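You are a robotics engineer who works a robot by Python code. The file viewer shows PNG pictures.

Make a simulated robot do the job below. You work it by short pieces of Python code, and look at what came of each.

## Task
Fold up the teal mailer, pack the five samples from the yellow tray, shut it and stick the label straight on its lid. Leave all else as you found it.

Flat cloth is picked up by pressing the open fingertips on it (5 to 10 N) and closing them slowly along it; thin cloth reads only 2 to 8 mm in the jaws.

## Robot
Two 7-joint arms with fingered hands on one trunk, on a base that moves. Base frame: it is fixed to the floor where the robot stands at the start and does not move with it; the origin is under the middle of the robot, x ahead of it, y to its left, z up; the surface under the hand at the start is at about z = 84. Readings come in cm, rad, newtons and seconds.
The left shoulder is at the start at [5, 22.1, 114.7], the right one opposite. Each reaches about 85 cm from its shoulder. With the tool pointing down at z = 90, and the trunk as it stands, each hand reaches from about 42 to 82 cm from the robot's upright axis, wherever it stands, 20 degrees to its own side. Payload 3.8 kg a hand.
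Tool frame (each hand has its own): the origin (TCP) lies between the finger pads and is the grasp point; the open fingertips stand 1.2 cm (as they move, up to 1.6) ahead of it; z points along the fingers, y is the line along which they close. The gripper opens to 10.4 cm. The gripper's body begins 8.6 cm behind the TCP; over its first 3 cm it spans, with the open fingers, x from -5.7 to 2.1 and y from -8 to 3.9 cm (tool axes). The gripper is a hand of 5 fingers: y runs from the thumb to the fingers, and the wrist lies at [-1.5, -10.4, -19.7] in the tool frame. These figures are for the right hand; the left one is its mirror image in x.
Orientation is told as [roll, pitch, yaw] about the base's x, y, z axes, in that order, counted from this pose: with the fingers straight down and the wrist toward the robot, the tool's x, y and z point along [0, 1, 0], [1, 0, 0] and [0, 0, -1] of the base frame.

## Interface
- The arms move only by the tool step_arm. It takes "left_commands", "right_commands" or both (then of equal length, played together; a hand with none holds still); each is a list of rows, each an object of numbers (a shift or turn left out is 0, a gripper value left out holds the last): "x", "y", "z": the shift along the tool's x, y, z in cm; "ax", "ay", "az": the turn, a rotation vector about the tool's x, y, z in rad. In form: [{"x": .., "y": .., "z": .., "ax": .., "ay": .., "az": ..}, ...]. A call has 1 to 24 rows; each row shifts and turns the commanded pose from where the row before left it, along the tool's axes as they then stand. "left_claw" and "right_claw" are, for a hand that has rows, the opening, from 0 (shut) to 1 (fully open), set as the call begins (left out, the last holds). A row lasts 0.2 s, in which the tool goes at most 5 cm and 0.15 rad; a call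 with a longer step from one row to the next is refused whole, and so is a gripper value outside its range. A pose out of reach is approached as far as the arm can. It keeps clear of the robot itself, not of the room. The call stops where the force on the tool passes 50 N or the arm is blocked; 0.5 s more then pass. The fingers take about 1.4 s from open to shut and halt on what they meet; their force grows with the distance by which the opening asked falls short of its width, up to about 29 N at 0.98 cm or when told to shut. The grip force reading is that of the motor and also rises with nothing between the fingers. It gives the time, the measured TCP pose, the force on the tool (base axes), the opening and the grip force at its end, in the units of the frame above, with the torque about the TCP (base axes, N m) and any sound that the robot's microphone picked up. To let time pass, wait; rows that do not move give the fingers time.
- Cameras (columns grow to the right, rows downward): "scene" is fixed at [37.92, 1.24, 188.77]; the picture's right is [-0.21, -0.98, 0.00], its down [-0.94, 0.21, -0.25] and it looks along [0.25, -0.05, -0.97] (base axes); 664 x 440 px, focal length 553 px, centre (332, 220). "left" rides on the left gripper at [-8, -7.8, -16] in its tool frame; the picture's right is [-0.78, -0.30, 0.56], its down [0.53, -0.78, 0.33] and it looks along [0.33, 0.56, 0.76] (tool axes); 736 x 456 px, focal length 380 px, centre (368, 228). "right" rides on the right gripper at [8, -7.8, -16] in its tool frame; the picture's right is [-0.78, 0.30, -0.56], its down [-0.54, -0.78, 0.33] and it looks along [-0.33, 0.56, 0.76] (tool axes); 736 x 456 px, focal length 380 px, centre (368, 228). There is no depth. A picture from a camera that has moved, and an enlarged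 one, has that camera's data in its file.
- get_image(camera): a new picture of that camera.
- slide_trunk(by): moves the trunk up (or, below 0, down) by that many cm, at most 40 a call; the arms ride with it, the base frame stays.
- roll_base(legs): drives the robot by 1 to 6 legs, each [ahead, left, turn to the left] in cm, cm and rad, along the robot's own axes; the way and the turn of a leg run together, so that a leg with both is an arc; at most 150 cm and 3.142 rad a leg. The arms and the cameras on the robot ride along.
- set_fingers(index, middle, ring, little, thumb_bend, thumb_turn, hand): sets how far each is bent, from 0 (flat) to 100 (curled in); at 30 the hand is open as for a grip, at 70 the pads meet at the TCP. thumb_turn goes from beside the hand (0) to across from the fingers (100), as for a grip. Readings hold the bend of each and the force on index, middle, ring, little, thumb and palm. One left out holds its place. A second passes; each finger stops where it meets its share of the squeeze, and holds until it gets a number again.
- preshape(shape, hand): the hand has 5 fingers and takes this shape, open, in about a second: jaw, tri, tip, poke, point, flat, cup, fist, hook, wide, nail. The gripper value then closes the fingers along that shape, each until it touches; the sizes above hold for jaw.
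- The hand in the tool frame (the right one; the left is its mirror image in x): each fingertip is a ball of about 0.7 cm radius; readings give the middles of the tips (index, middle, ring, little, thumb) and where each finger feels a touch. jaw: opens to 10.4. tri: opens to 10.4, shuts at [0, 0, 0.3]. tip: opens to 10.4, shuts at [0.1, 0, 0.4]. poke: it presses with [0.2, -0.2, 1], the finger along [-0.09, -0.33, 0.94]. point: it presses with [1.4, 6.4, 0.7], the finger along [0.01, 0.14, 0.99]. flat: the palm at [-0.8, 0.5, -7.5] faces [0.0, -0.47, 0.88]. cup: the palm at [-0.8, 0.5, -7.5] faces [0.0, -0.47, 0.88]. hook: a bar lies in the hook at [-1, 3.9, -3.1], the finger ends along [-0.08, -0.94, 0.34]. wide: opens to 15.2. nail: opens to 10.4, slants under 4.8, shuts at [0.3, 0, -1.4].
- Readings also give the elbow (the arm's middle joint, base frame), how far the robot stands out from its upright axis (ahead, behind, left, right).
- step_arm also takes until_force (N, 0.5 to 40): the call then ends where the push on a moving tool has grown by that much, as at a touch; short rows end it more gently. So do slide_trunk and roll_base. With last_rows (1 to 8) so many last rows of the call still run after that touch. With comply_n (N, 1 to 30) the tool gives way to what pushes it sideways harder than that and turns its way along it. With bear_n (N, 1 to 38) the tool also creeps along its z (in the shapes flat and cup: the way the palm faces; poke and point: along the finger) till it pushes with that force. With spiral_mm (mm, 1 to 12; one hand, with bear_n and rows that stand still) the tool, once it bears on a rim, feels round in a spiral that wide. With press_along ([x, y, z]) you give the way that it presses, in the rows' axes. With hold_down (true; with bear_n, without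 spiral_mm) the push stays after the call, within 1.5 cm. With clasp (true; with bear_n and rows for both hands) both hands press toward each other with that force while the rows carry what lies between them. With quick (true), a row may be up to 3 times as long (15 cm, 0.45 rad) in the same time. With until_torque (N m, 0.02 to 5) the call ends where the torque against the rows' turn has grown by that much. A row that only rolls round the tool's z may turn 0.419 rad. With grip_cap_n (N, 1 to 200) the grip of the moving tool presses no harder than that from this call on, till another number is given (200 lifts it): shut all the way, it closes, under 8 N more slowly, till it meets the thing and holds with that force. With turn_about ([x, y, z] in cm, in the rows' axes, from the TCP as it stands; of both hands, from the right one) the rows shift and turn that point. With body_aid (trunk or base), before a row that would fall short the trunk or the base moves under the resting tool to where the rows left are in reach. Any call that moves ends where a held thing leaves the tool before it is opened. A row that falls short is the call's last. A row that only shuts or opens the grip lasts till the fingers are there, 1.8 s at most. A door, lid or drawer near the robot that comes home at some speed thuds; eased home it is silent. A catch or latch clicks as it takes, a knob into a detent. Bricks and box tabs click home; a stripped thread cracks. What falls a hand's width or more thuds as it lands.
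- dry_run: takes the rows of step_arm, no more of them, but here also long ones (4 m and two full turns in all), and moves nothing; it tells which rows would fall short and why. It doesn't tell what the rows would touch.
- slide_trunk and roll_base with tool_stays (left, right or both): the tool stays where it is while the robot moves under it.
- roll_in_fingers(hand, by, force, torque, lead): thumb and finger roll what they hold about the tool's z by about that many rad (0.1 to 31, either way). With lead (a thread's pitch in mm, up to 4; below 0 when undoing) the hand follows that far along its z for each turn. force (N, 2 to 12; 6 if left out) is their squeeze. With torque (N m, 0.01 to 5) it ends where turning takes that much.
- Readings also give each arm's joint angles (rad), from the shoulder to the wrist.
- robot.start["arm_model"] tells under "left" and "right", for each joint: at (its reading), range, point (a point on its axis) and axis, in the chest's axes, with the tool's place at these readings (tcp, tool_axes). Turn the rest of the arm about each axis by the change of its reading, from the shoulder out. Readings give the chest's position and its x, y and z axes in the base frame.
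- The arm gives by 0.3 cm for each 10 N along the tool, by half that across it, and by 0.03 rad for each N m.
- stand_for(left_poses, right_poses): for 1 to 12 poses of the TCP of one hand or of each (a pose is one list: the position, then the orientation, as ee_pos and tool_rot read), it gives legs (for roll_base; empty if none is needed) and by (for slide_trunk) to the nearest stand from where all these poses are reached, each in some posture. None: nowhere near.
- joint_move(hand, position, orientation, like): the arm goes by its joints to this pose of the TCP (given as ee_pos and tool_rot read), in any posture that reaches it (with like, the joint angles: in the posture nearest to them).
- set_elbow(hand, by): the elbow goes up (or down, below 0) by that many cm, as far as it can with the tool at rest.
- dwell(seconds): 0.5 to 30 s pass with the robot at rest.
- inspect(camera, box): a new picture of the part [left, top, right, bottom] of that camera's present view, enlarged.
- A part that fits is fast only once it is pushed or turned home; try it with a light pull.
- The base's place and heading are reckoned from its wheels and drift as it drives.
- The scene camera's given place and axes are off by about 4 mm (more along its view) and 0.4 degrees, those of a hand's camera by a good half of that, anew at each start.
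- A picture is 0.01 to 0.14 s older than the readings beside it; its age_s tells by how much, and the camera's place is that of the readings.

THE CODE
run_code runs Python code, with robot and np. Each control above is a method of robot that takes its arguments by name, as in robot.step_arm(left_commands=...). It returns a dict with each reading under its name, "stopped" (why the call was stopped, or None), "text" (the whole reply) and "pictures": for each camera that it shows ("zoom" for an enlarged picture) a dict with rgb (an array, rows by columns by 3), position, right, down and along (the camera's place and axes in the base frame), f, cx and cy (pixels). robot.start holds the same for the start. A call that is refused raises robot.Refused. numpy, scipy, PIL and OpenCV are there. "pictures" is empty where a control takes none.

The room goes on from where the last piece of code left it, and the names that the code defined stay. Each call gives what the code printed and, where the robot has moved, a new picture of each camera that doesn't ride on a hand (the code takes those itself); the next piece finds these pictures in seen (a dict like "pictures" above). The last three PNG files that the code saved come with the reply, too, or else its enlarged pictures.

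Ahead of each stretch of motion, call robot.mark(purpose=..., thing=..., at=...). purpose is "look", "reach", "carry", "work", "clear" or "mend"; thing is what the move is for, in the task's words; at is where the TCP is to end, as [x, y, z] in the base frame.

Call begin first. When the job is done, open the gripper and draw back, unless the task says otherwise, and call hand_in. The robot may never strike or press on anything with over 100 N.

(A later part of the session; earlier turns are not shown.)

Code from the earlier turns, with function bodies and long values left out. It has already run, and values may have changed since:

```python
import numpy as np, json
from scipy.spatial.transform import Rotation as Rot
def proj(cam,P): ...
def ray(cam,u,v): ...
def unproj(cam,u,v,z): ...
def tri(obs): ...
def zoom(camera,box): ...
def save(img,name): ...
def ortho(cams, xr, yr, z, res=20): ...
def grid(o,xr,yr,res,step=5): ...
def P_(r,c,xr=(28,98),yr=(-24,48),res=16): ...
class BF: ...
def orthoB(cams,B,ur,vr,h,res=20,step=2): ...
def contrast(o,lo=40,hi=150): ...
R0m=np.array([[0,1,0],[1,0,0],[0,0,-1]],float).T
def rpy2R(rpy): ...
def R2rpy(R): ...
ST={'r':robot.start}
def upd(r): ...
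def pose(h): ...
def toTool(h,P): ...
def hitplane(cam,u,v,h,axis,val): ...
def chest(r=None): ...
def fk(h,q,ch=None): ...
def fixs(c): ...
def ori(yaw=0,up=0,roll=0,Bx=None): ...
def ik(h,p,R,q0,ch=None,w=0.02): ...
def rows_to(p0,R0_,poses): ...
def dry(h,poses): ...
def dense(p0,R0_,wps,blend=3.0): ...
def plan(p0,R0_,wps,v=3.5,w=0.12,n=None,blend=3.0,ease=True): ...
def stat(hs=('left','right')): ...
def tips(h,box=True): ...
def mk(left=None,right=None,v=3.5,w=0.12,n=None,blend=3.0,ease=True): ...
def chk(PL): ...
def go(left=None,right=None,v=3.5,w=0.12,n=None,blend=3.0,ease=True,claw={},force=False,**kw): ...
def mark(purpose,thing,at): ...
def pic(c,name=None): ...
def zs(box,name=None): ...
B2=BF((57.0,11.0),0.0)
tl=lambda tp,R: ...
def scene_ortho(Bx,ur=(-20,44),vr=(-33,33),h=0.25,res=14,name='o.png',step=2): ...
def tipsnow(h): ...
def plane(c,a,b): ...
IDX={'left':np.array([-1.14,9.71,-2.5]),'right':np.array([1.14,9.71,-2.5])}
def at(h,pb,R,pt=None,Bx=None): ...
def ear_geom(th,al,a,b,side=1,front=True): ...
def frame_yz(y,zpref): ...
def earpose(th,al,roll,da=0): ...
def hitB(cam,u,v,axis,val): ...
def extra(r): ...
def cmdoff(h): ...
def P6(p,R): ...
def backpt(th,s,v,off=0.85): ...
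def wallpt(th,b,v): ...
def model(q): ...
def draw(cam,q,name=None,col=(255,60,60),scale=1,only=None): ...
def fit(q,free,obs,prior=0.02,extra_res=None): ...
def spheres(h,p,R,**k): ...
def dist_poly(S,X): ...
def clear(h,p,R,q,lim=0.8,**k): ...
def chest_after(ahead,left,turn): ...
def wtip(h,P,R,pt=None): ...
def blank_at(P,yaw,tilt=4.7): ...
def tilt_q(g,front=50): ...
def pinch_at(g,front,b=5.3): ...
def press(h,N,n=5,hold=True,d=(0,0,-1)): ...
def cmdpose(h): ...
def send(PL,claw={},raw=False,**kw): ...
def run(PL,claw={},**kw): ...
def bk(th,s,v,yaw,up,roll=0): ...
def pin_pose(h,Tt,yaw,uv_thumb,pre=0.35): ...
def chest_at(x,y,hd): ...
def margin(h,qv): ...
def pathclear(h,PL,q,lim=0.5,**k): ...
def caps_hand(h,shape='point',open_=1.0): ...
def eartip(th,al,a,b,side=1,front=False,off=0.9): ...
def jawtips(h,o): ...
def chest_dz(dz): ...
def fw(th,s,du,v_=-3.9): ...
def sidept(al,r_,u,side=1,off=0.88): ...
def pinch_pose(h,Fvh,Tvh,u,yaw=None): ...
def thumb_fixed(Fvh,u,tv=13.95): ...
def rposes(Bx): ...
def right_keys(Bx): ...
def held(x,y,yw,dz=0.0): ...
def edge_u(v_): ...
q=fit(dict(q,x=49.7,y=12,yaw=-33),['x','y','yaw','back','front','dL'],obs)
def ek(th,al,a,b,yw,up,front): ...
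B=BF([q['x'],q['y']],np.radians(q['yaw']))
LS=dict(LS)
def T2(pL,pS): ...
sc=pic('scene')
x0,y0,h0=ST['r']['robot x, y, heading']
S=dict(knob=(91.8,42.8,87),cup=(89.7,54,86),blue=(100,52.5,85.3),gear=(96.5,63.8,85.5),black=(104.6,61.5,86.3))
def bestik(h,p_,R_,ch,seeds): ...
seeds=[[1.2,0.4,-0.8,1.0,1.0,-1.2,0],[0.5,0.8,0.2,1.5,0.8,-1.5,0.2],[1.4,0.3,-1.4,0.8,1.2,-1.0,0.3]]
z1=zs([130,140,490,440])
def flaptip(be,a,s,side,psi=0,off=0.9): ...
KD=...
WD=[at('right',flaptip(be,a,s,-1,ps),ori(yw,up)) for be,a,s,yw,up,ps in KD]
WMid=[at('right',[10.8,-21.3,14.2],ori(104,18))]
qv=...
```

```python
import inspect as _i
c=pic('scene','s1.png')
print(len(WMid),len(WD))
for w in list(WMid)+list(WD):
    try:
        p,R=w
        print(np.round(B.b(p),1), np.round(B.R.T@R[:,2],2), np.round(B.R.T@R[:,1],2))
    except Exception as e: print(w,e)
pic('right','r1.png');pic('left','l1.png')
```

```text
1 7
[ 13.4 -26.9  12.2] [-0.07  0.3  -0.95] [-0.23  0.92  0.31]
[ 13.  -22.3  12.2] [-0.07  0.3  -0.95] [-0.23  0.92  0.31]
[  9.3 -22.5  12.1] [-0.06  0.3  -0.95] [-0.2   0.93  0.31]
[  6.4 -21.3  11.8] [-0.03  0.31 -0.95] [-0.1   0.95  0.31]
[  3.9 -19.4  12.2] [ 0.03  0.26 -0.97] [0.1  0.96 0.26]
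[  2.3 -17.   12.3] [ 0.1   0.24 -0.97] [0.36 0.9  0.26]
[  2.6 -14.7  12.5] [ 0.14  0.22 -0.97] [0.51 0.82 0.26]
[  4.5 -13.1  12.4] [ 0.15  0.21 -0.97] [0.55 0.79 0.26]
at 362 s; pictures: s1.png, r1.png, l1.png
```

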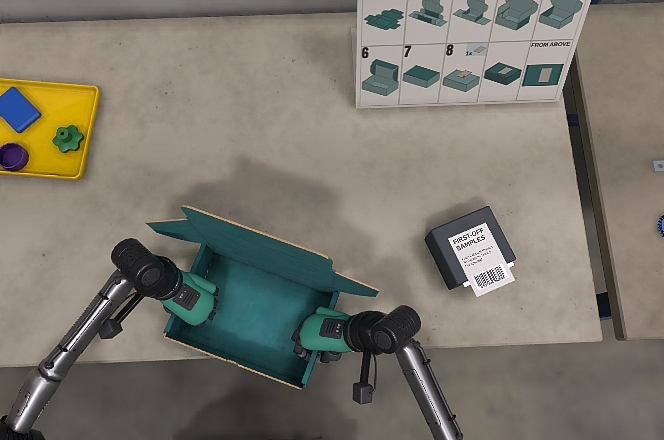

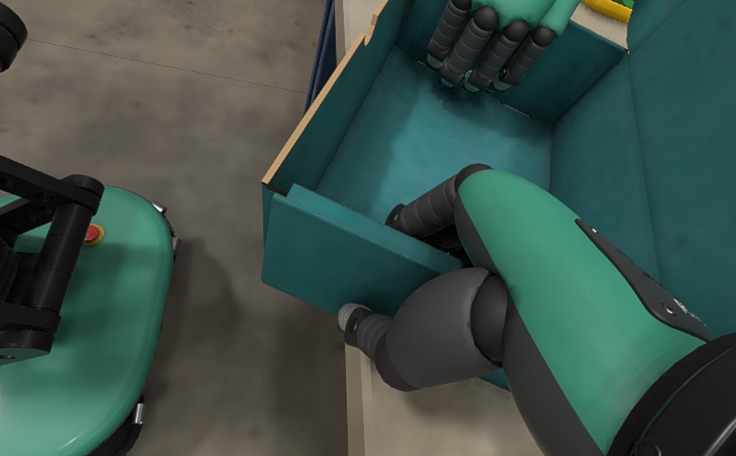

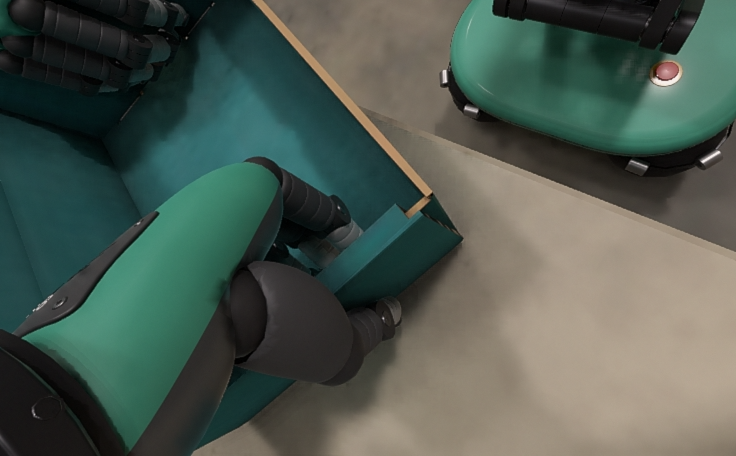

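```python
p,R=pose('right')
Rb=B.R.T@R
print(Rot.from_matrix(R@R0m.T).as_euler('xyz',degrees=True), np.degrees(B.ang))
Wup=[(B.w([-3.0,-12.7,5.0]),ori(91,0,10)),(B.w([-2.8,-13.2,10.0]),ori(91,0,8)),(B.w([-1.0,-17.5,13.5]),ori(95,0,12))]
PL=mk(right=Wup,v=3.0)
print(len(PL['right']));pathclear('right',PL,q,0.5,shape='jaw',open_=0.35)
```

```text
[18.04817055 -0.5729578  58.38439932] -33.08940314277421
6
0 [ -3.  -12.7   3.3] {'palm-sR': 0.2, 'finger-spR': 0.4, 'palm-spR': -0.0, 'finger-inR': 0.4, 'palm-inR': -0.0}
at 362 s; pictures: none, as the robot has not moved
```

```python
p,R=pose('right')
mark('clear','teal mailer right wall',Wup[-1][0])
PL=mk(right=Wup,v=3.0)
PL['right']=[(p+[0,0,0.2],R),(p+[0,0,0.4],R)]+PL['right']
r=run(PL,claw={'right':0.35})
stat()
pic('right','r1.png');pic('left','l1.png')
```

```text
> left_touch: [[-0.68, 0.9, 0.28], [0.76, 0.89, 0.8], [2.62, 0.26, 0.11], -, [-0.21, -0.21, -0.01]]
right n 8 err [ 0.08 -0.13 -0.44] 0.019
L tcp [53.32 24.35 85.77] box [-3.47 12.48  1.77] rpy [  -3.6   17.9 -132.9] F [0.8, 5.4, 26.2] w 1.31 ff [20.3, 7.8, 0.5, 0.1, 36.9, 0.1] q [1.31, 0.19, -1.06, 1.06, 1.36, -1.71, -1.35]
R tcp [39.1  -2.25 97.06] box [ -0.86 -17.57  13.06] rpy [13.1  0.1 61.8] F [0.4, 0.4, 0.1] w 3.66 ff [0.1, 0.0, 0.0, 0.1, 0.0, 0.0] q [0.79, 0.93, -0.3, 1.76, 1.72, -1.71, -0.59]
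at 364 s; pictures: scene, r1.png, l1.png
```

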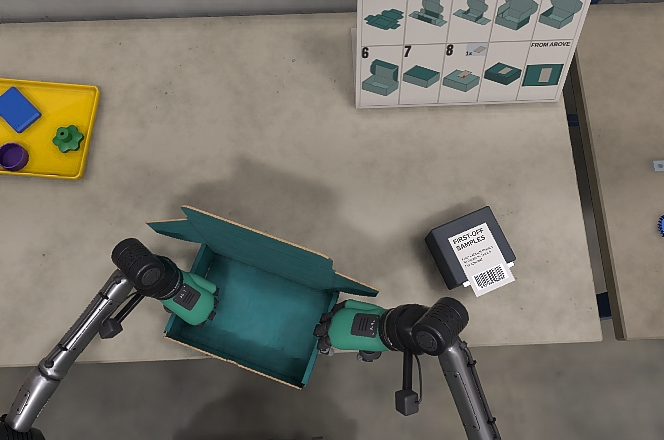

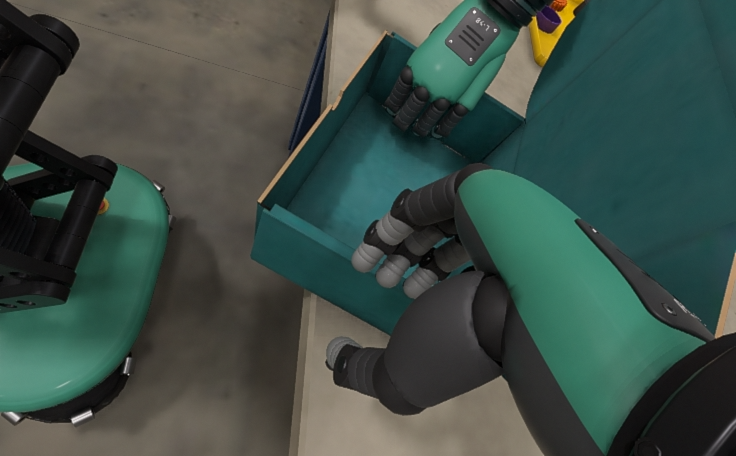

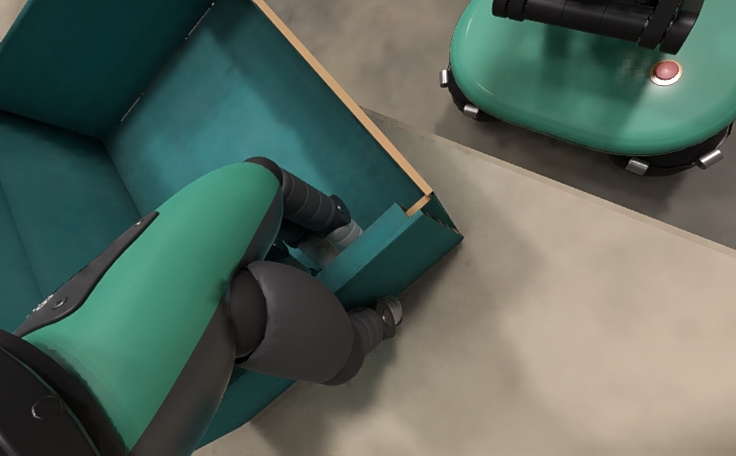

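```python
p,R=pose('right')
print(clear('right',p,R,q,1.5,shape='point2'))
Wa=[(B.w([3.5,-26.0,13.0]),ori(100,0,16))]+list(WMid)+[WD[0]]
PL=mk(right=Wa,v=3.5)
print(len(PL['right']));pathclear('right',PL,q,1.0,shape='point2'); print(chk(PL))
for w in Wa: print((w[0]+w[1]@IDX['right']).round(1), B.b(w[0]+w[1]@IDX['right']).round(1), w[0].round(1))
c=seen['scene']; c=fixs(c)
k=zs([130,190,400,400]); draw(k,q,'s0.png')
```

```text
{'palm-dR': 1.3}
9
0 [ -0.1 -19.   13. ] {'palm-dR': 0.6}
1 [  1.3 -21.8  13. ] {'palm-dR': 0.0, 'fist-dR': 0.3}
True
[39.6 -5.4 97.3] [  1.3 -19.9  13.3] [ 38.2 -11.7  97. ]
[ 46.8 -11.7  98.2] [ 10.8 -21.3  14.2] [ 46.  -17.9  96.2]
[49.  -7.6 98.2] [ 10.4 -16.7  14.2] [ 48.1 -13.8  96.2]
at 364 s; pictures: scene, s0.png
```

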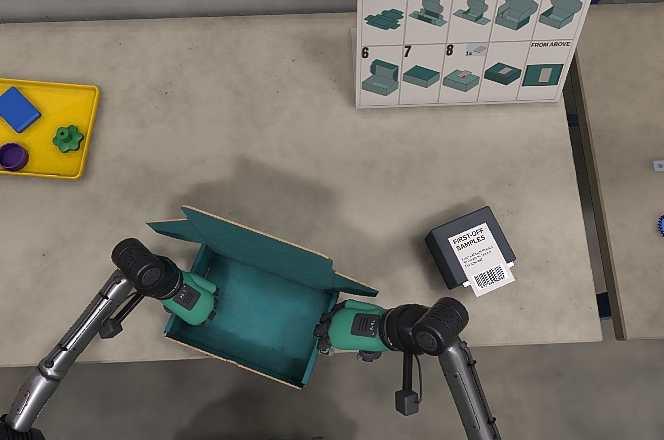

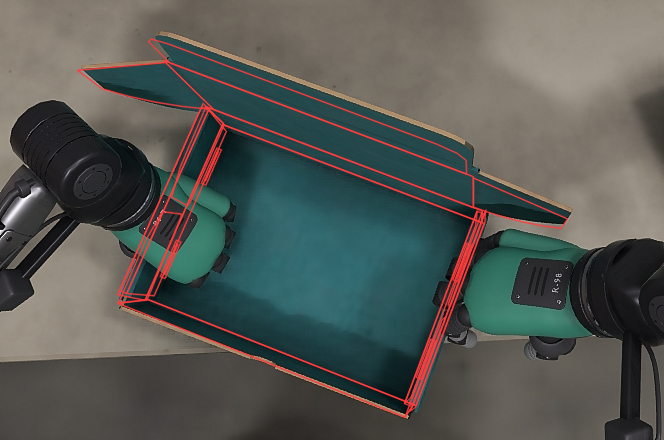

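```python
q['lid']=-2.5
Wa=[(B.w([-0.5,-24.5,13.0]),ori(98,0,15)),(B.w([6,-28.0,12.6]),ori(101,0,17))]+list(WMid)+[WD[0]]
PL=mk(right=Wa,v=4.0)
print(len(PL['right']));pathclear('right',PL,q,0.8,shape='point2')
mark('reach','right dust flap of the teal mailer',WD[0][0])
r=upd(robot.preshape(shape='point',hand='right'))
r=run(mk(right=Wa,v=4.0))
stat(); print(tips('right'))
k=zs([130,190,400,400],'s0.png');pic('right','r1.png')
```

```text
10
  > left_touch: [[-0.59, 0.88, 0.28], [0.8, 0.93, 0.78], [2.55, 0.28, 0.17], -, [-0.27, -0.15, -0.04]]
right n 10 err [ 0.04 -0.26  0.1 ] 0.005
L tcp [53.32 24.34 85.76] box [-3.47 12.47  1.76] rpy [  -3.6   17.9 -132.9] F [1.1, 5.7, 26.1] w 1.31 ff [20.1, 8.0, 0.6, 0.0, 37.2, 0.0] q [1.31, 0.19, -1.06, 1.06, 1.36, -1.71, -1.35]
R tcp [ 48.16 -14.05  96.32] box [ 13.17 -22.51  12.32] rpy [  0.2 -17.8  70.7] F [0.7, -0.2, 0.4] w 9.59 ff [0.0, 0.0, 0.0, 0.1, 0.0, 0.1] q [1.08, 0.86, -0.43, 1.02, 1.85, -1.72, -1.34]
[[ 10.42083492 -17.14393399  14.13755825]
 [ 14.59045095 -24.59566701  17.49061315]
 [ 16.31362772 -24.72445527  18.04673848]
 [ 17.58022405 -24.55266897  18.27106685]
 [ 10.93387923 -20.90782141  15.79256189]]
at 368 s; pictures: scene, s0.png, r1.png
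```

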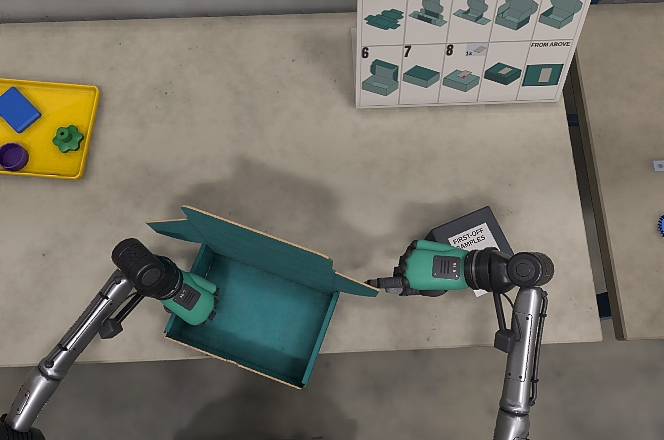

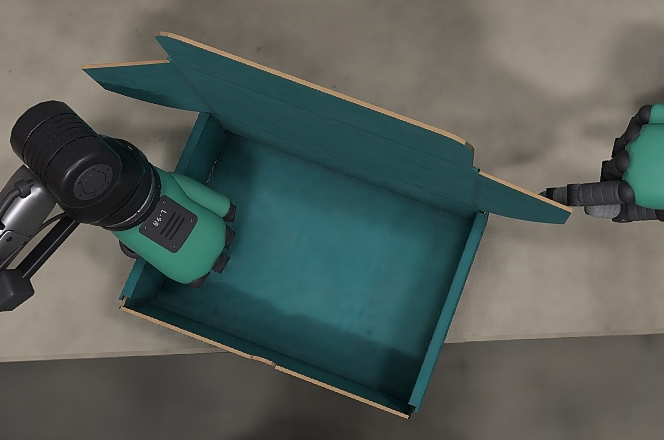

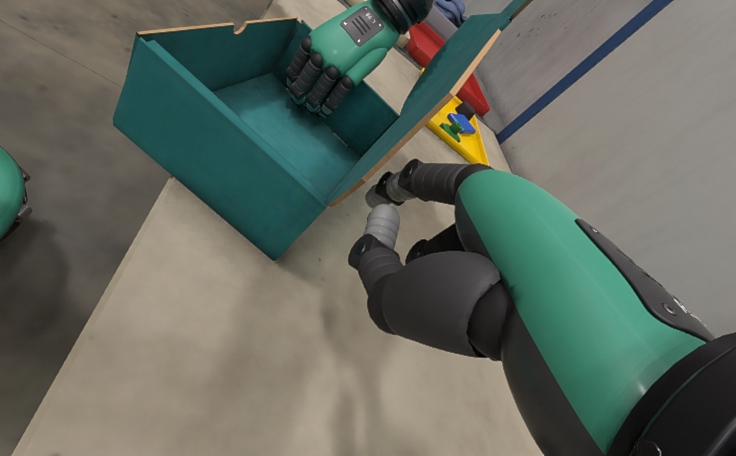

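```python
mark('work','right dust flap of the teal mailer',WD[-1][0])
r=run(mk(right=WD[1:4],v=2.0,w=0.1,blend=1.5))
stat(); print(tips('right')[0])
k=zs([130,190,400,400],'s0.png');cr=pic('right','r1.png')
```

```text
> left_touch: [[-0.53, 0.94, 0.35], [0.89, 0.86, 0.44], [2.75, 0.83, 0.11], -, [-0.06, -0.22, -0.01]]
  > right_touch: [[1.57, 5.85, 0.83], -, -, -, -]
right n 7 err [ 0.03 -0.26  0.04] 0.015
L tcp [53.26 24.04 85.8 ] box [-3.35 12.19  1.8 ] rpy [  -3.8   18.2 -133.6] F [-1.5, 2.6, 24.5] w 1.32 ff [16.3, 9.1, 6.7, 0.0, 37.1, 0.0] q [1.31, 0.19, -1.07, 1.06, 1.36, -1.72, -1.36]
R tcp [42.08 -6.62 96.21] box [  4.02 -19.6   12.21] rpy [ -0.4 -15.7  50.6] F [-2.0, -13.7, 5.0] w 9.59 ff [15.9, 0.1, 0.0, 0.1, 0.1, 0.0] q [0.4, 1.27, -0.13, 1.86, 1.96, -1.1, -0.82]
[  3.35407671 -14.1274543   13.42980153]
at 370 s; pictures: scene, s0.png, r1.png
```

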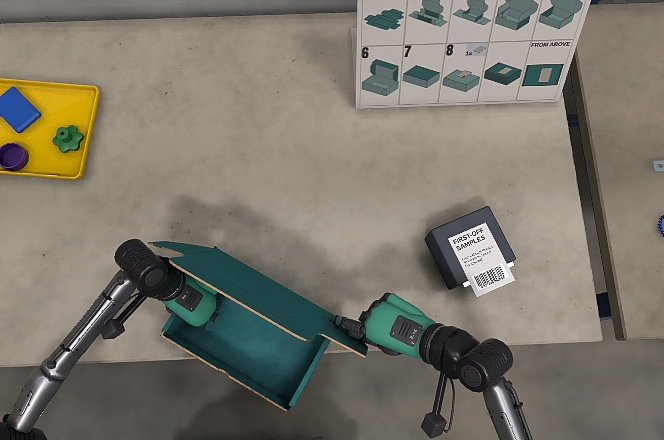

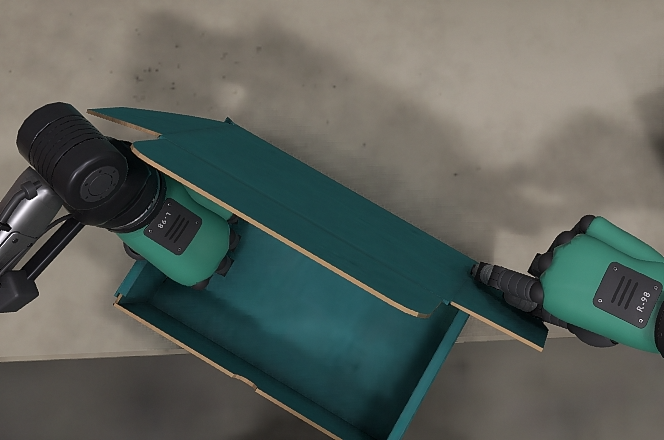

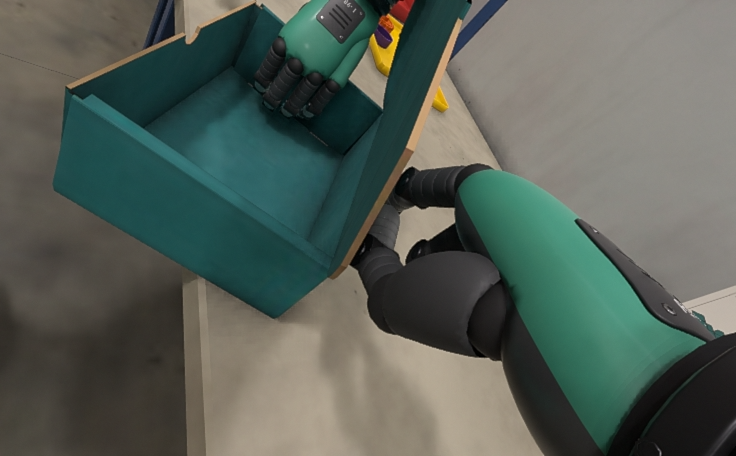

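```python
k=zs([130,215,400,430],'s0.png');cl=pic('left','l1.png')
k2=zs([280,280,400,380],'s2.png')
```

```text
at 370 s; pictures: s0.png, l1.png, s2.png
```

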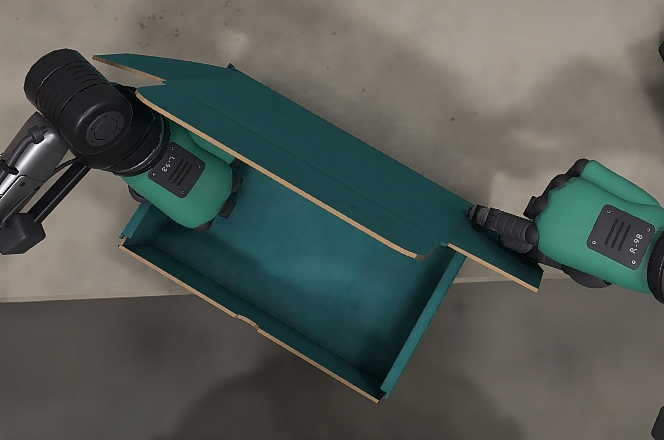

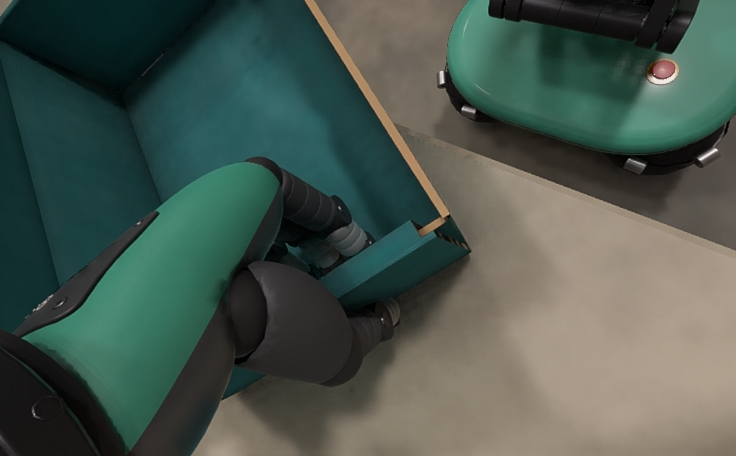

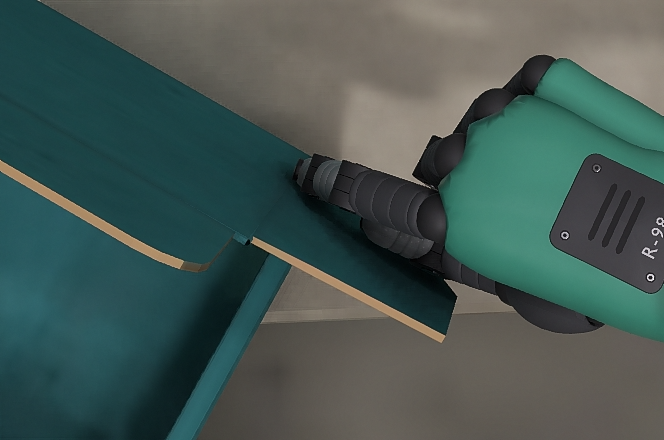

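```python
obs=[(k,'front',1,119,246),(k,'front',2,379,402),(k,'dL',6,94,57),(k,'dR',6,537,291),(k2,'dR',6,443,340),(k2,'dR',5,456,297),(k2,'dR',7,253,240),(k,'dL',7,164,81),(k,'back',1,231,65),(cl,'front',1,448,215),(cl,'base',0,470,252),(cr,'front',2,66,88),(cr,'base',3,54,189),(cr,'base',2,277,318)]
q1=fit(q,['x','y','yaw','lid','dL','dR','front','back'],obs)
draw(k,q1,'s0.png');draw(cr,q1,'r1.png')
B1=BF([q1['x'],q1['y']],np.radians(q1['yaw']))
for h in ('left','right'):
    p,R=pose(h); print(h,B1.b(p).round(1),clear(h,p,R,q1,0.5,shape='point2' if h=='right' else 'jaw',**({} if h=='right' else {'open_':0.1})))
p,R=pose('right'); print(B1.b(p+R@IDX['right']))
```

```text
{'x': 47.27, 'y': 12.14, 'yaw': -41.48, 'lid': 15.86, 'dL': 14.3, 'dR': 4.14, 'front': 83.72, 'back': 91.22} res cm [0.15 0.23 0.22 0.03 0.04 0.   0.15 0.08 0.08 0.11 0.26 0.35 0.09 0.15]
left [-3.4 12.9  1.8] {'finger-base': -0.1, 'thumb-efL': -0.4, 'finger-efL': -0.1, 'wrist-dL': 0.0, 'thumb-sL': -0.7, 'finger-sL': 0.2, 'thumb-spL': -0.7, 'thumb-inL': -0.0, 'finger-inL': -0.5, 'finger-table': 0.2}
right [  8.5 -17.5  12.2] {'index-lid': -0.1, 'thumb-dR': -0.0, 'index-dR': -0.1}
[  7.1061823  -11.37852893  13.93365342]
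at 370 s; pictures: s0.png, r1.png
```

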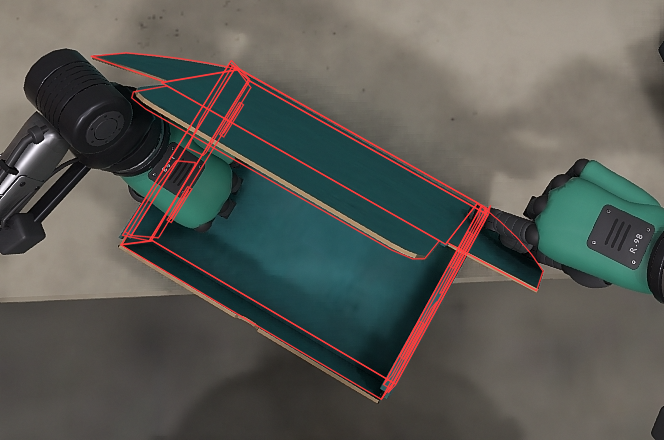

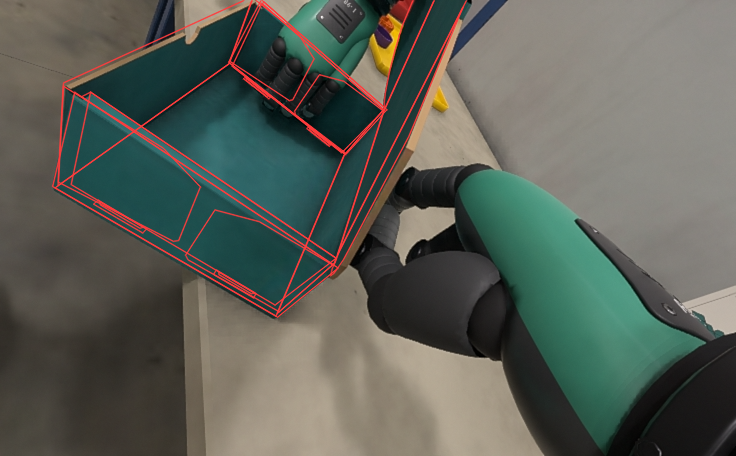

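```python
q=q1; B=B1
def fpose(h,be,a,s,yaw,tilt,psi,off=0.9,Bx=None):
    side=1 if h=='left' else -1
    yw=-side*yaw
    R=ori(yw,tilt,0,Bx)
    return at(h,flaptip(be,a,s,side,psi,off),R,Bx=Bx)
# compare with the earlier path definition
Bo=BF([49.41497215836896,11.997840257710934],np.radians(-33.08940314277421))
for kd,w in zip(KD,WD):
    pp,RR=fpose('right',*kd,Bx=Bo); print(kd,(pp-w[0]).round(2),round(Rot.from_matrix(RR.T@w[1]).magnitude(),3))
w1=fpose('right',0,5.9,6.2,102,18,8)
PL=mk(right=[fpose('right',0,1.5,5.8,95,17,12),w1],v=2.5)
qq=dict(q); qq['lid']=8; qq['dR']=2
pathclear('right',PL,qq,0.5,shape='point2'); print(chk(PL))
```

```text
(-12, 5.2, 5.8, 104, 18, 0) [0. 0. 0.] 0.0
(25, 5.1, 5.7, 102, 18, 2) [0. 0. 0.] 0.0
(55, 5.0, 5.6, 96, 18, 3) [0. 0. 0.] 0.0
(85, 5.0, 5.6, 84, 15, 2) [0. 0. 0.] 0.0
(112, 4.9, 5.6, 68, 15, 0) [0. 0. 0.] 0.0
(140, 4.7, 5.6, 58, 15, -2) [0. 0. 0.] 0.0
(171, 4.6, 5.6, 55, 15, -3) [0. 0. 0.] 0.0
0 [  9.2 -18.4  12.3] {'index-lid': 0.2, 'thumb-dR': -0.5, 'index-dR': -0.3}
1 [ 10.  -20.3  12.5] {'thumb-dR': 0.3, 'index-dR': 0.4}
True
at 370 s; pictures: scene
```

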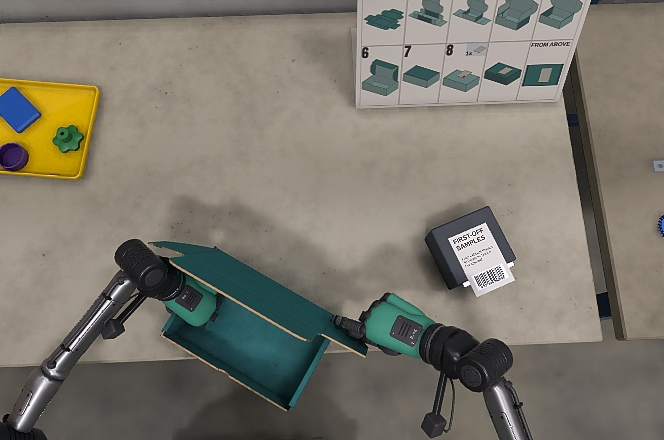

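```python
mark('mend','right dust flap of the teal mailer',w1[0])
r=run(PL); stat()
k=zs([130,215,400,430],'s0.png');cr=pic('right','r1.png');k2=zs([280,270,400,370],'s2.png')
```

```text
> left_touch: [[-0.45, 0.86, 0.23], [1.01, 0.9, 0.56], [2.78, 0.84, 0.05], -, [-0.07, -0.25, 0.02]]
right n 4 err [-0.08  0.01 -0.1 ] 0.012
L tcp [53.26 24.05 85.79] box [-3.4  12.89  1.79] rpy [  -3.7   18.2 -133.7] F [-2.2, -0.3, 25.4] w 1.32 ff [16.3, 10.5, 7.0, 0.1, 36.1, 0.0] q [1.31, 0.19, -1.07, 1.06, 1.35, -1.72, -1.36]
R tcp [ 39.83 -12.58  96.59] box [ 10.8  -23.45  12.59] rpy [  0.5 -18.6  60.4] F [-0.6, -0.5, -0.1] w 0.02 ff [0.1, 0.0, 0.0, 0.1, 0.0, 0.1] q [0.43, 1.24, -0.09, 1.61, 2.14, -1.37, -1.15]
at 372 s; pictures: scene, s0.png, r1.png, s2.png
```

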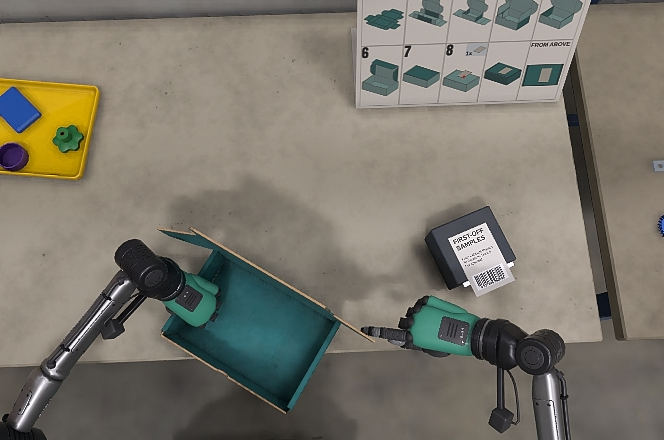

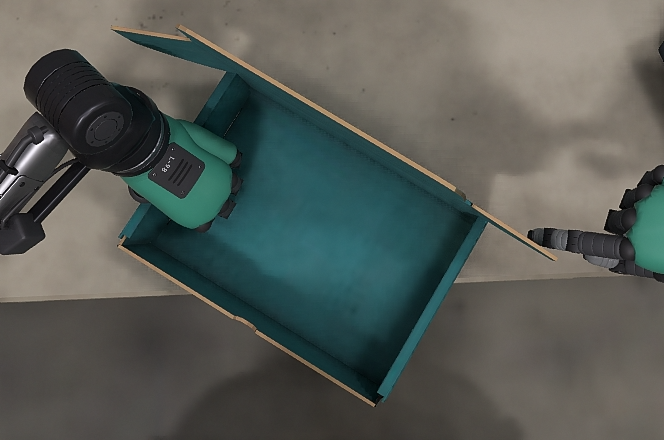

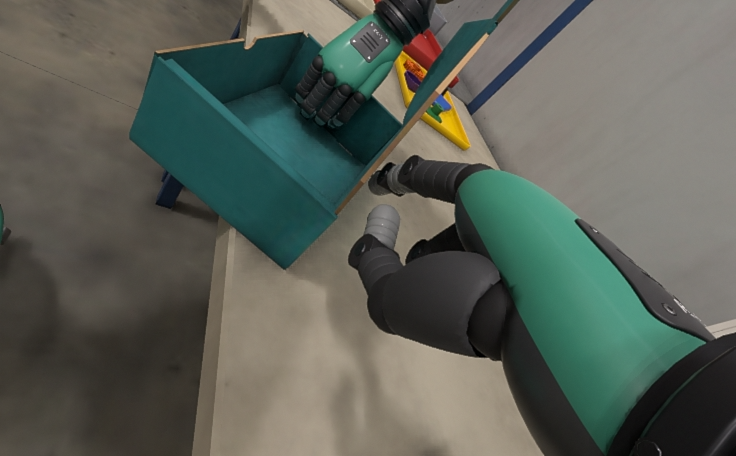

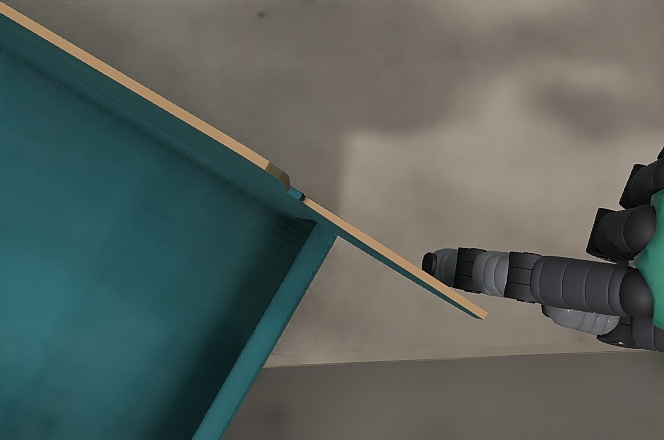

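```python
obs=[(k,'front',1,119,246),(k,'front',2,376,405),(k,'dL',6,112,29),(k2,'dR',6,485,316),(k2,'dR',7,304,200),(k,'dL',7,188,40),(cr,'front',2,157,53),(cr,'base',3,130,137),(cr,'base',2,285,270),(cr,'front',1,306,32)]
q=fit(q,['x','y','yaw','lid','dL','dR'],obs); B=BF([q['x'],q['y']],np.radians(q['yaw']))
p,R=pose('right'); print(B.b(p+R@IDX['right']), clear('right',p,R,q,1.0,shape='point2'))
W=[fpose('right',15,5.8,6.0,102,18,7),fpose('right',40,5.7,6.0,100,18,9)]
for w in W: print(B.b(w[0]+w[1]@IDX['right']).round(1))
mark('work','right dust flap of the teal mailer',W[-1][0])
r=run(mk(right=W,v=1.5,w=0.1,blend=1.5)); stat()
k=zs([130,215,400,430],'s0.png');cr=pic('right','r1.png');k2=zs([280,280,400,380],'s2.png')
```

```text
{'x': 47.22, 'y': 12.13, 'yaw': -42.89, 'lid': 3.75, 'dL': 19.7, 'dR': 1.28} res cm [0.48 0.26 0.18 0.02 0.17 0.26 0.24 0.12 0.04 0.33]
[  8.84069961 -17.50733877  14.63661065] {'index-dR': 0.8}
[  7.  -17.6  14.3]
[  4.5 -16.7  13.9]
  > left_touch: [[-0.47, 0.87, 0.27], [1.11, 0.88, 0.39], [2.81, 0.86, 0.13], -, [-0.07, -0.19, -0.07]]
  > right_touch: [[1.68, 6.63, 0.62], -, -, -, -]
right n 5 err [ 0.23 -0.12  0.06] 0.009
L tcp [53.27 24.04 85.79] box [-3.68 12.84  1.79] rpy [  -3.8   18.1 -133.8] F [-4.0, 0.9, 23.1] w 1.32 ff [16.1, 10.4, 7.5, 0.1, 35.5, 0.1] q [1.31, 0.19, -1.07, 1.06, 1.35, -1.72, -1.36]
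R tcp [37.07 -9.1  95.94] box [  7.01 -22.46  11.94] rpy [ -0.2 -17.9  56.7] F [2.6, -2.4, 0.5] w 9.59 ff [2.5, 0.0, 0.1, 0.0, 0.0, 0.1] q [-0.09, 1.27, 0.34, 1.87, 2.12, -1.21, -1.05]
at 373 s; pictures: scene, s0.png, r1.png, s2.png
```

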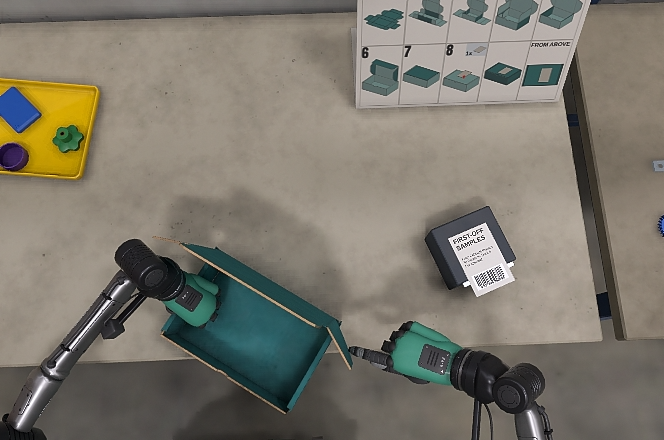

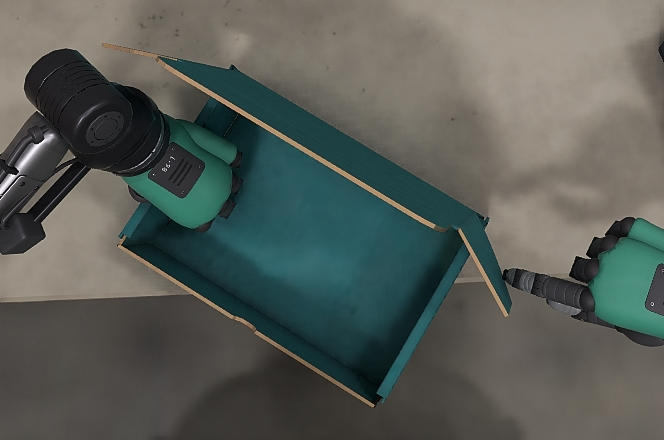

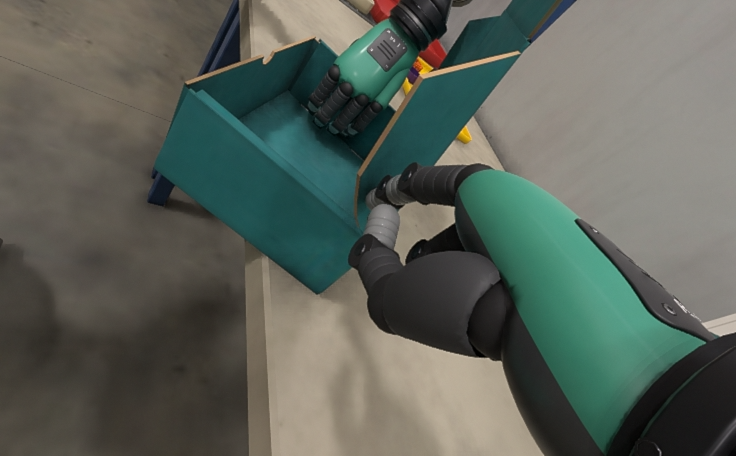

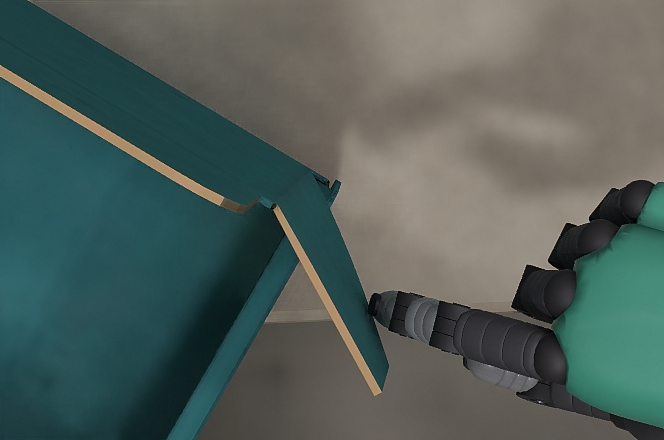

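```python
obs=[(k,'front',1,119,246),(k,'front',2,376,405),(k,'dL',6,103,44),(k2,'dR',6,378,393),(k2,'dR',5,389,365),(k2,'dR',7,275,207),(cr,'front',2,185,83),(cr,'base',3,153,171),(cr,'base',2,318,294),(cr,'front',1,316,38),(cr,'dR',6,420,76),(cr,'dR',5,359,174),(cr,'dR',7,518,53)]
q=fit(q,['x','y','yaw','lid','dL','dR'],obs); B=BF([q['x'],q['y']],np.radians(q['yaw']))
p,R=pose('right'); print(B.b(p+R@IDX['right']), clear('right',p,R,q,1.0,shape='point2'))
KD2=[(62,5.6,6.0,96,18,9),(88,5.5,6.0,86,16,6),(112,5.4,5.9,72,15,3),(140,5.2,5.8,60,15,0),(171,5.0,5.8,56,15,-2)]
qj=ST['r']['right_joint angles']
for kd in KD2:
    w=fpose('right',*kd,off=0.7); qq=dict(q); qq['dR']=kd[0]; qq['lid']=kd[-1]
    qj,e=ik('right',*w,qj)
    print(kd,B.b(w[0]+w[1]@IDX['right']).round(1),clear('right',*w,qq,0.8,shape='point2'),qj.round(2),round(e,2))
print(chk(mk(right=[fpose('right',*kd,off=0.7) for kd in KD2],v=1.5,w=0.1,blend=1.5)))
```

```text
{'x': 47.1, 'y': 12.03, 'yaw': -42.86, 'lid': 9.81, 'dL': 18.4, 'dR': 33.43} res cm [0.36 0.23 0.01 0.1  0.09 0.08 0.09 0.25 0.09 0.48 0.19 0.05 0.42]
[  4.82871094 -16.50310349  13.90722618] {'index-dR': 0.2}
(62, 5.6, 6.0, 96, 18, 9) [  2.9 -15.   13.6] {'index-dR': 0.4} [-0.19  1.19  0.45  2.    2.01 -1.15 -0.92] 0.0
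(88, 5.5, 6.0, 86, 16, 6) [  2.3 -12.7  13.8] {'index-dR': 0.2} [-0.27  1.17  0.52  2.18  1.79 -1.04 -0.6 ] 0.0
(112, 5.4, 5.9, 72, 15, 3) [  2.8 -10.4  14. ] {'index-dR': 0.1} [-0.28  1.16  0.5   2.35  1.44 -0.96 -0.14] 0.0
(140, 5.2, 5.8, 60, 15, 0) [ 4.5 -8.3 14.2] {'index-dR': -0.2} [-0.13  1.26  0.3   2.42  1.11 -0.93  0.33] 0.0
(171, 5.0, 5.8, 56, 15, -2) [ 7.1 -7.  14.2] {'index-lid': 0.3, 'fist-lid': 0.0, 'index-dR': -0.4, 'fist-dR': 0.0} [ 0.17  1.33 -0.02  2.36  1.02 -0.91  0.48] 0.0
True
at 373 s; pictures: scene
```

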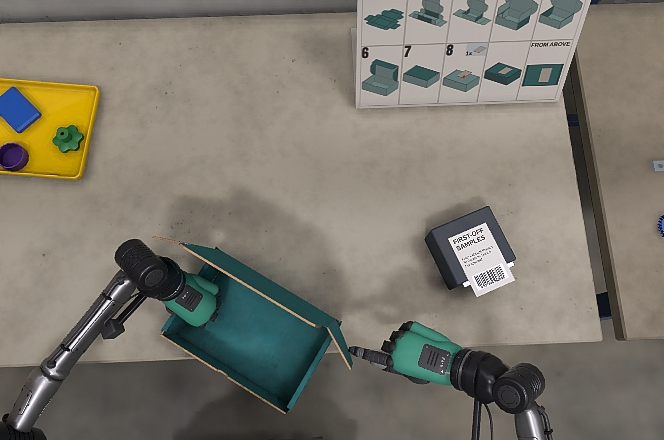

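```python
W=[fpose('right',*kd,off=0.7) for kd in KD2]
mark('work','right dust flap of the teal mailer',W[-1][0])
r=run(mk(right=W[:3],v=1.8,w=0.1,blend=1.5)); stat()
k=zs([130,215,400,430],'s0.png');cr=pic('right','r1.png');k2=zs([260,280,380,380],'s2.png')
```

```text
> left_touch: [[-0.44, 0.93, 0.21], [1.01, 0.9, 0.47], [2.85, 0.72, 0.09], -, [-0.07, -0.19, 0.0]]
  > right_touch: [[1.02, 6.95, 0.43], -, -, -, -]
right n 7 err [-0.15  0.04 -0.09] 0.012
L tcp [53.26 24.05 85.79] box [-3.66 13.    1.79] rpy [  -3.7   18.1 -133.7] F [-0.6, 0.5, 23.7] w 1.32 ff [16.3, 10.5, 6.7, 0.0, 36.2, 0.0] q [1.31, 0.19, -1.07, 1.06, 1.35, -1.71, -1.36]
R tcp [37.12 -1.56 96.27] box [  1.93 -16.75  12.27] rpy [  0.1 -15.   29.8] F [-1.7, -1.5, 0.7] w 9.59 ff [1.6, 0.1, 0.0, 0.0, 0.0, 0.0] q [-0.35, 1.2, 0.55, 2.35, 1.47, -0.92, -0.15]
at 375 s; pictures: scene, s0.png, r1.png, s2.png
```

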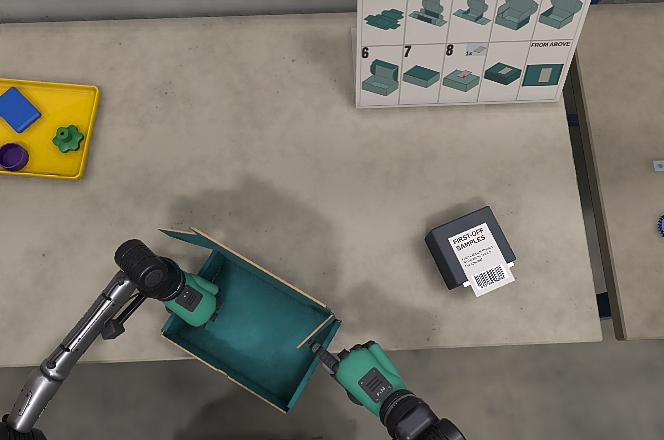

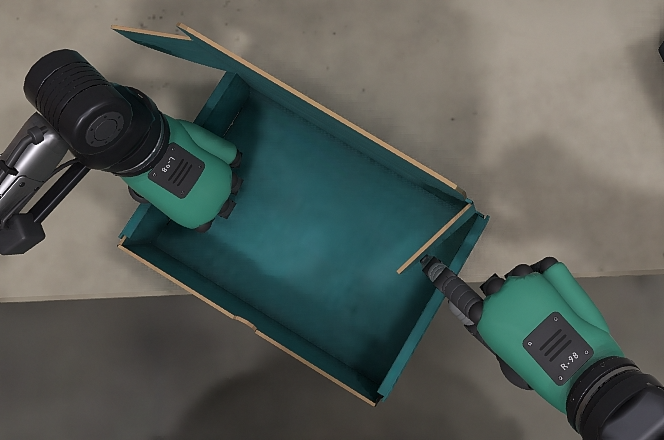

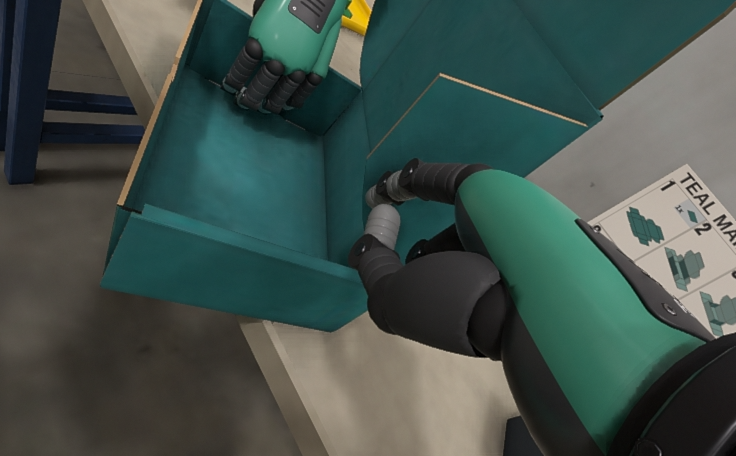

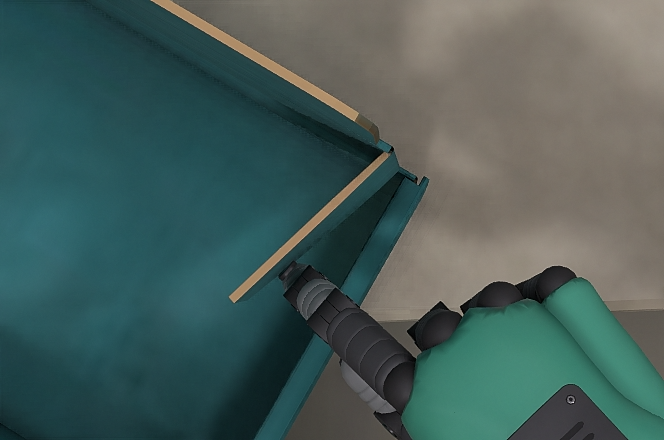

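```python
W=[fpose('right',140,5.3,5.8,63,15,-2,off=0.7),fpose('right',163,5.2,5.8,58,15,-5,off=0.7)]
r=run(mk(right=W,v=1.5,w=0.1,blend=1.5)); stat()
k=zs([130,200,400,430],'s0.png');cr=pic('right','r1.png');k2=zs([250,260,370,360],'s2.png')
```

```text
> left_touch: [[-0.53, 0.94, 0.24], [0.93, 0.91, 0.53], [2.86, 0.68, 0.15], -, [-0.15, -0.19, 0.01]]
  > right_touch: [[0.99, 7.09, 0.51], -, -, -, -]
right n 5 err [0.02 0.02 0.07] 0.007
L tcp [53.2  24.01 85.68] box [-3.68 12.93  1.68] rpy [  -3.6   18.2 -133.4] F [-0.4, 2.2, 24.1] w 1.32 ff [17.6, 8.9, 4.8, 0.1, 36.3, 0.0] q [1.31, 0.19, -1.07, 1.06, 1.35, -1.71, -1.36]
R tcp [41.61 -0.45 96.78] box [  4.46 -12.88  12.78] rpy [ -0.1 -14.7  15.4] F [-1.3, 0.6, 0.5] w 0.01 ff [1.9, 0.0, 0.0, 0.0, 0.0, 0.0] q [-0.23, 1.58, 0.32, 2.35, 1.11, -0.7, 0.56]
at 376 s; pictures: scene, s0.png, r1.png, s2.png
```

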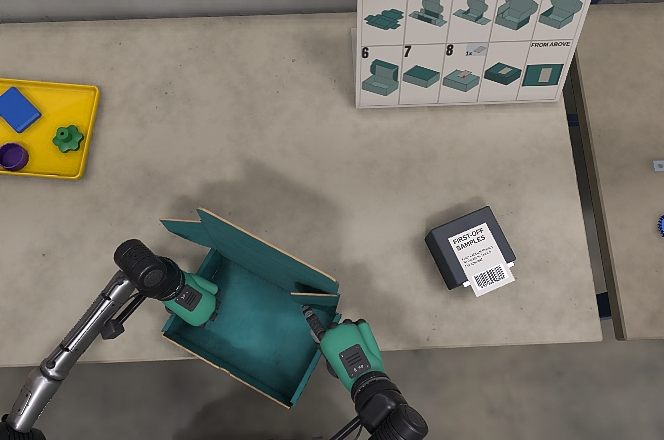

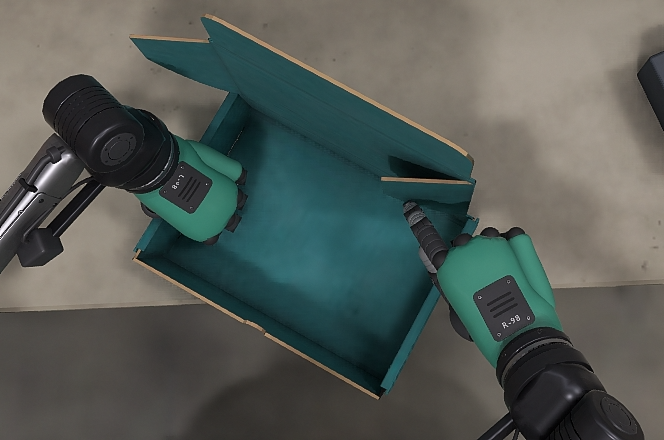

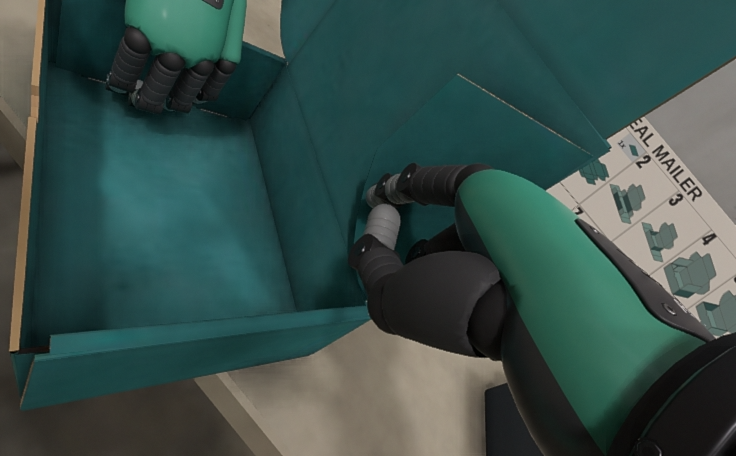

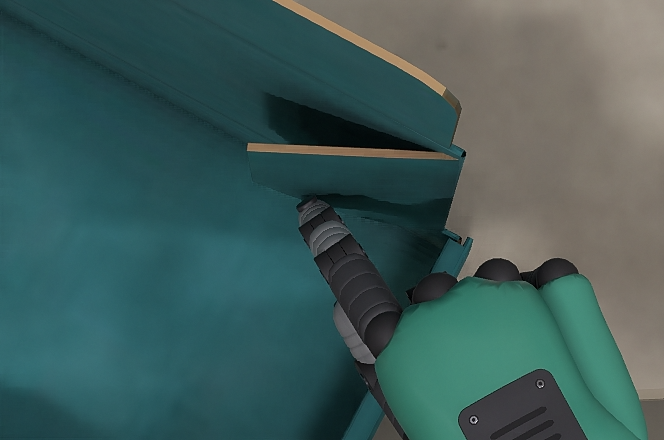

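```python
obs=[(k,'front',1,134,259),(k,'front',2,379,398),(k,'dL',6,131,37),(k2,'dR',6,247,147),(k2,'dR',5,251,179),(k2,'dR',7,460,157),(cr,'front',2,13,352),(cr,'base',3,22,408),(cr,'dR',6,458,74),(cr,'dR',7,598,157),(k,'dL',7,208,41)]
q=fit(q,['x','y','yaw','lid','dL','dR'],obs); B=BF([q['x'],q['y']],np.radians(q['yaw']))
p,R=pose('right'); print(B.b(p+R@IDX['right']), clear('right',p,R,q,1.5,shape='point2'))
w=fpose('right',176,5.2,5.8,58,17,-10,off=0.7); qq=dict(q); qq['dR']=172; qq['lid']=-9
print(B.b(w[0]+w[1]@IDX['right']),clear('right',*w,qq,1.5,shape='point2'))
```

```text
{'x': 47.48, 'y': 12.08, 'yaw': -40.48, 'lid': -4.54, 'dL': 18.7, 'dR': 157.44} res cm [0.09 0.19 0.19 0.08 0.2  0.1  0.26 0.12 0.28 0.26 0.12]
[ 6.15587873 -7.54756367 14.39940196] {'index-lid': 1.5, 'fist-lid': 1.3, 'index-dR': -0.1, 'fist-dR': 1.3}
[ 8.36225034 -6.66149647 14.29613063] {'index-lid': -0.3, 'fist-lid': -0.3, 'index-dR': -0.8, 'fist-dR': -0.3}
at 376 s; pictures: none, as the robot has not moved
```

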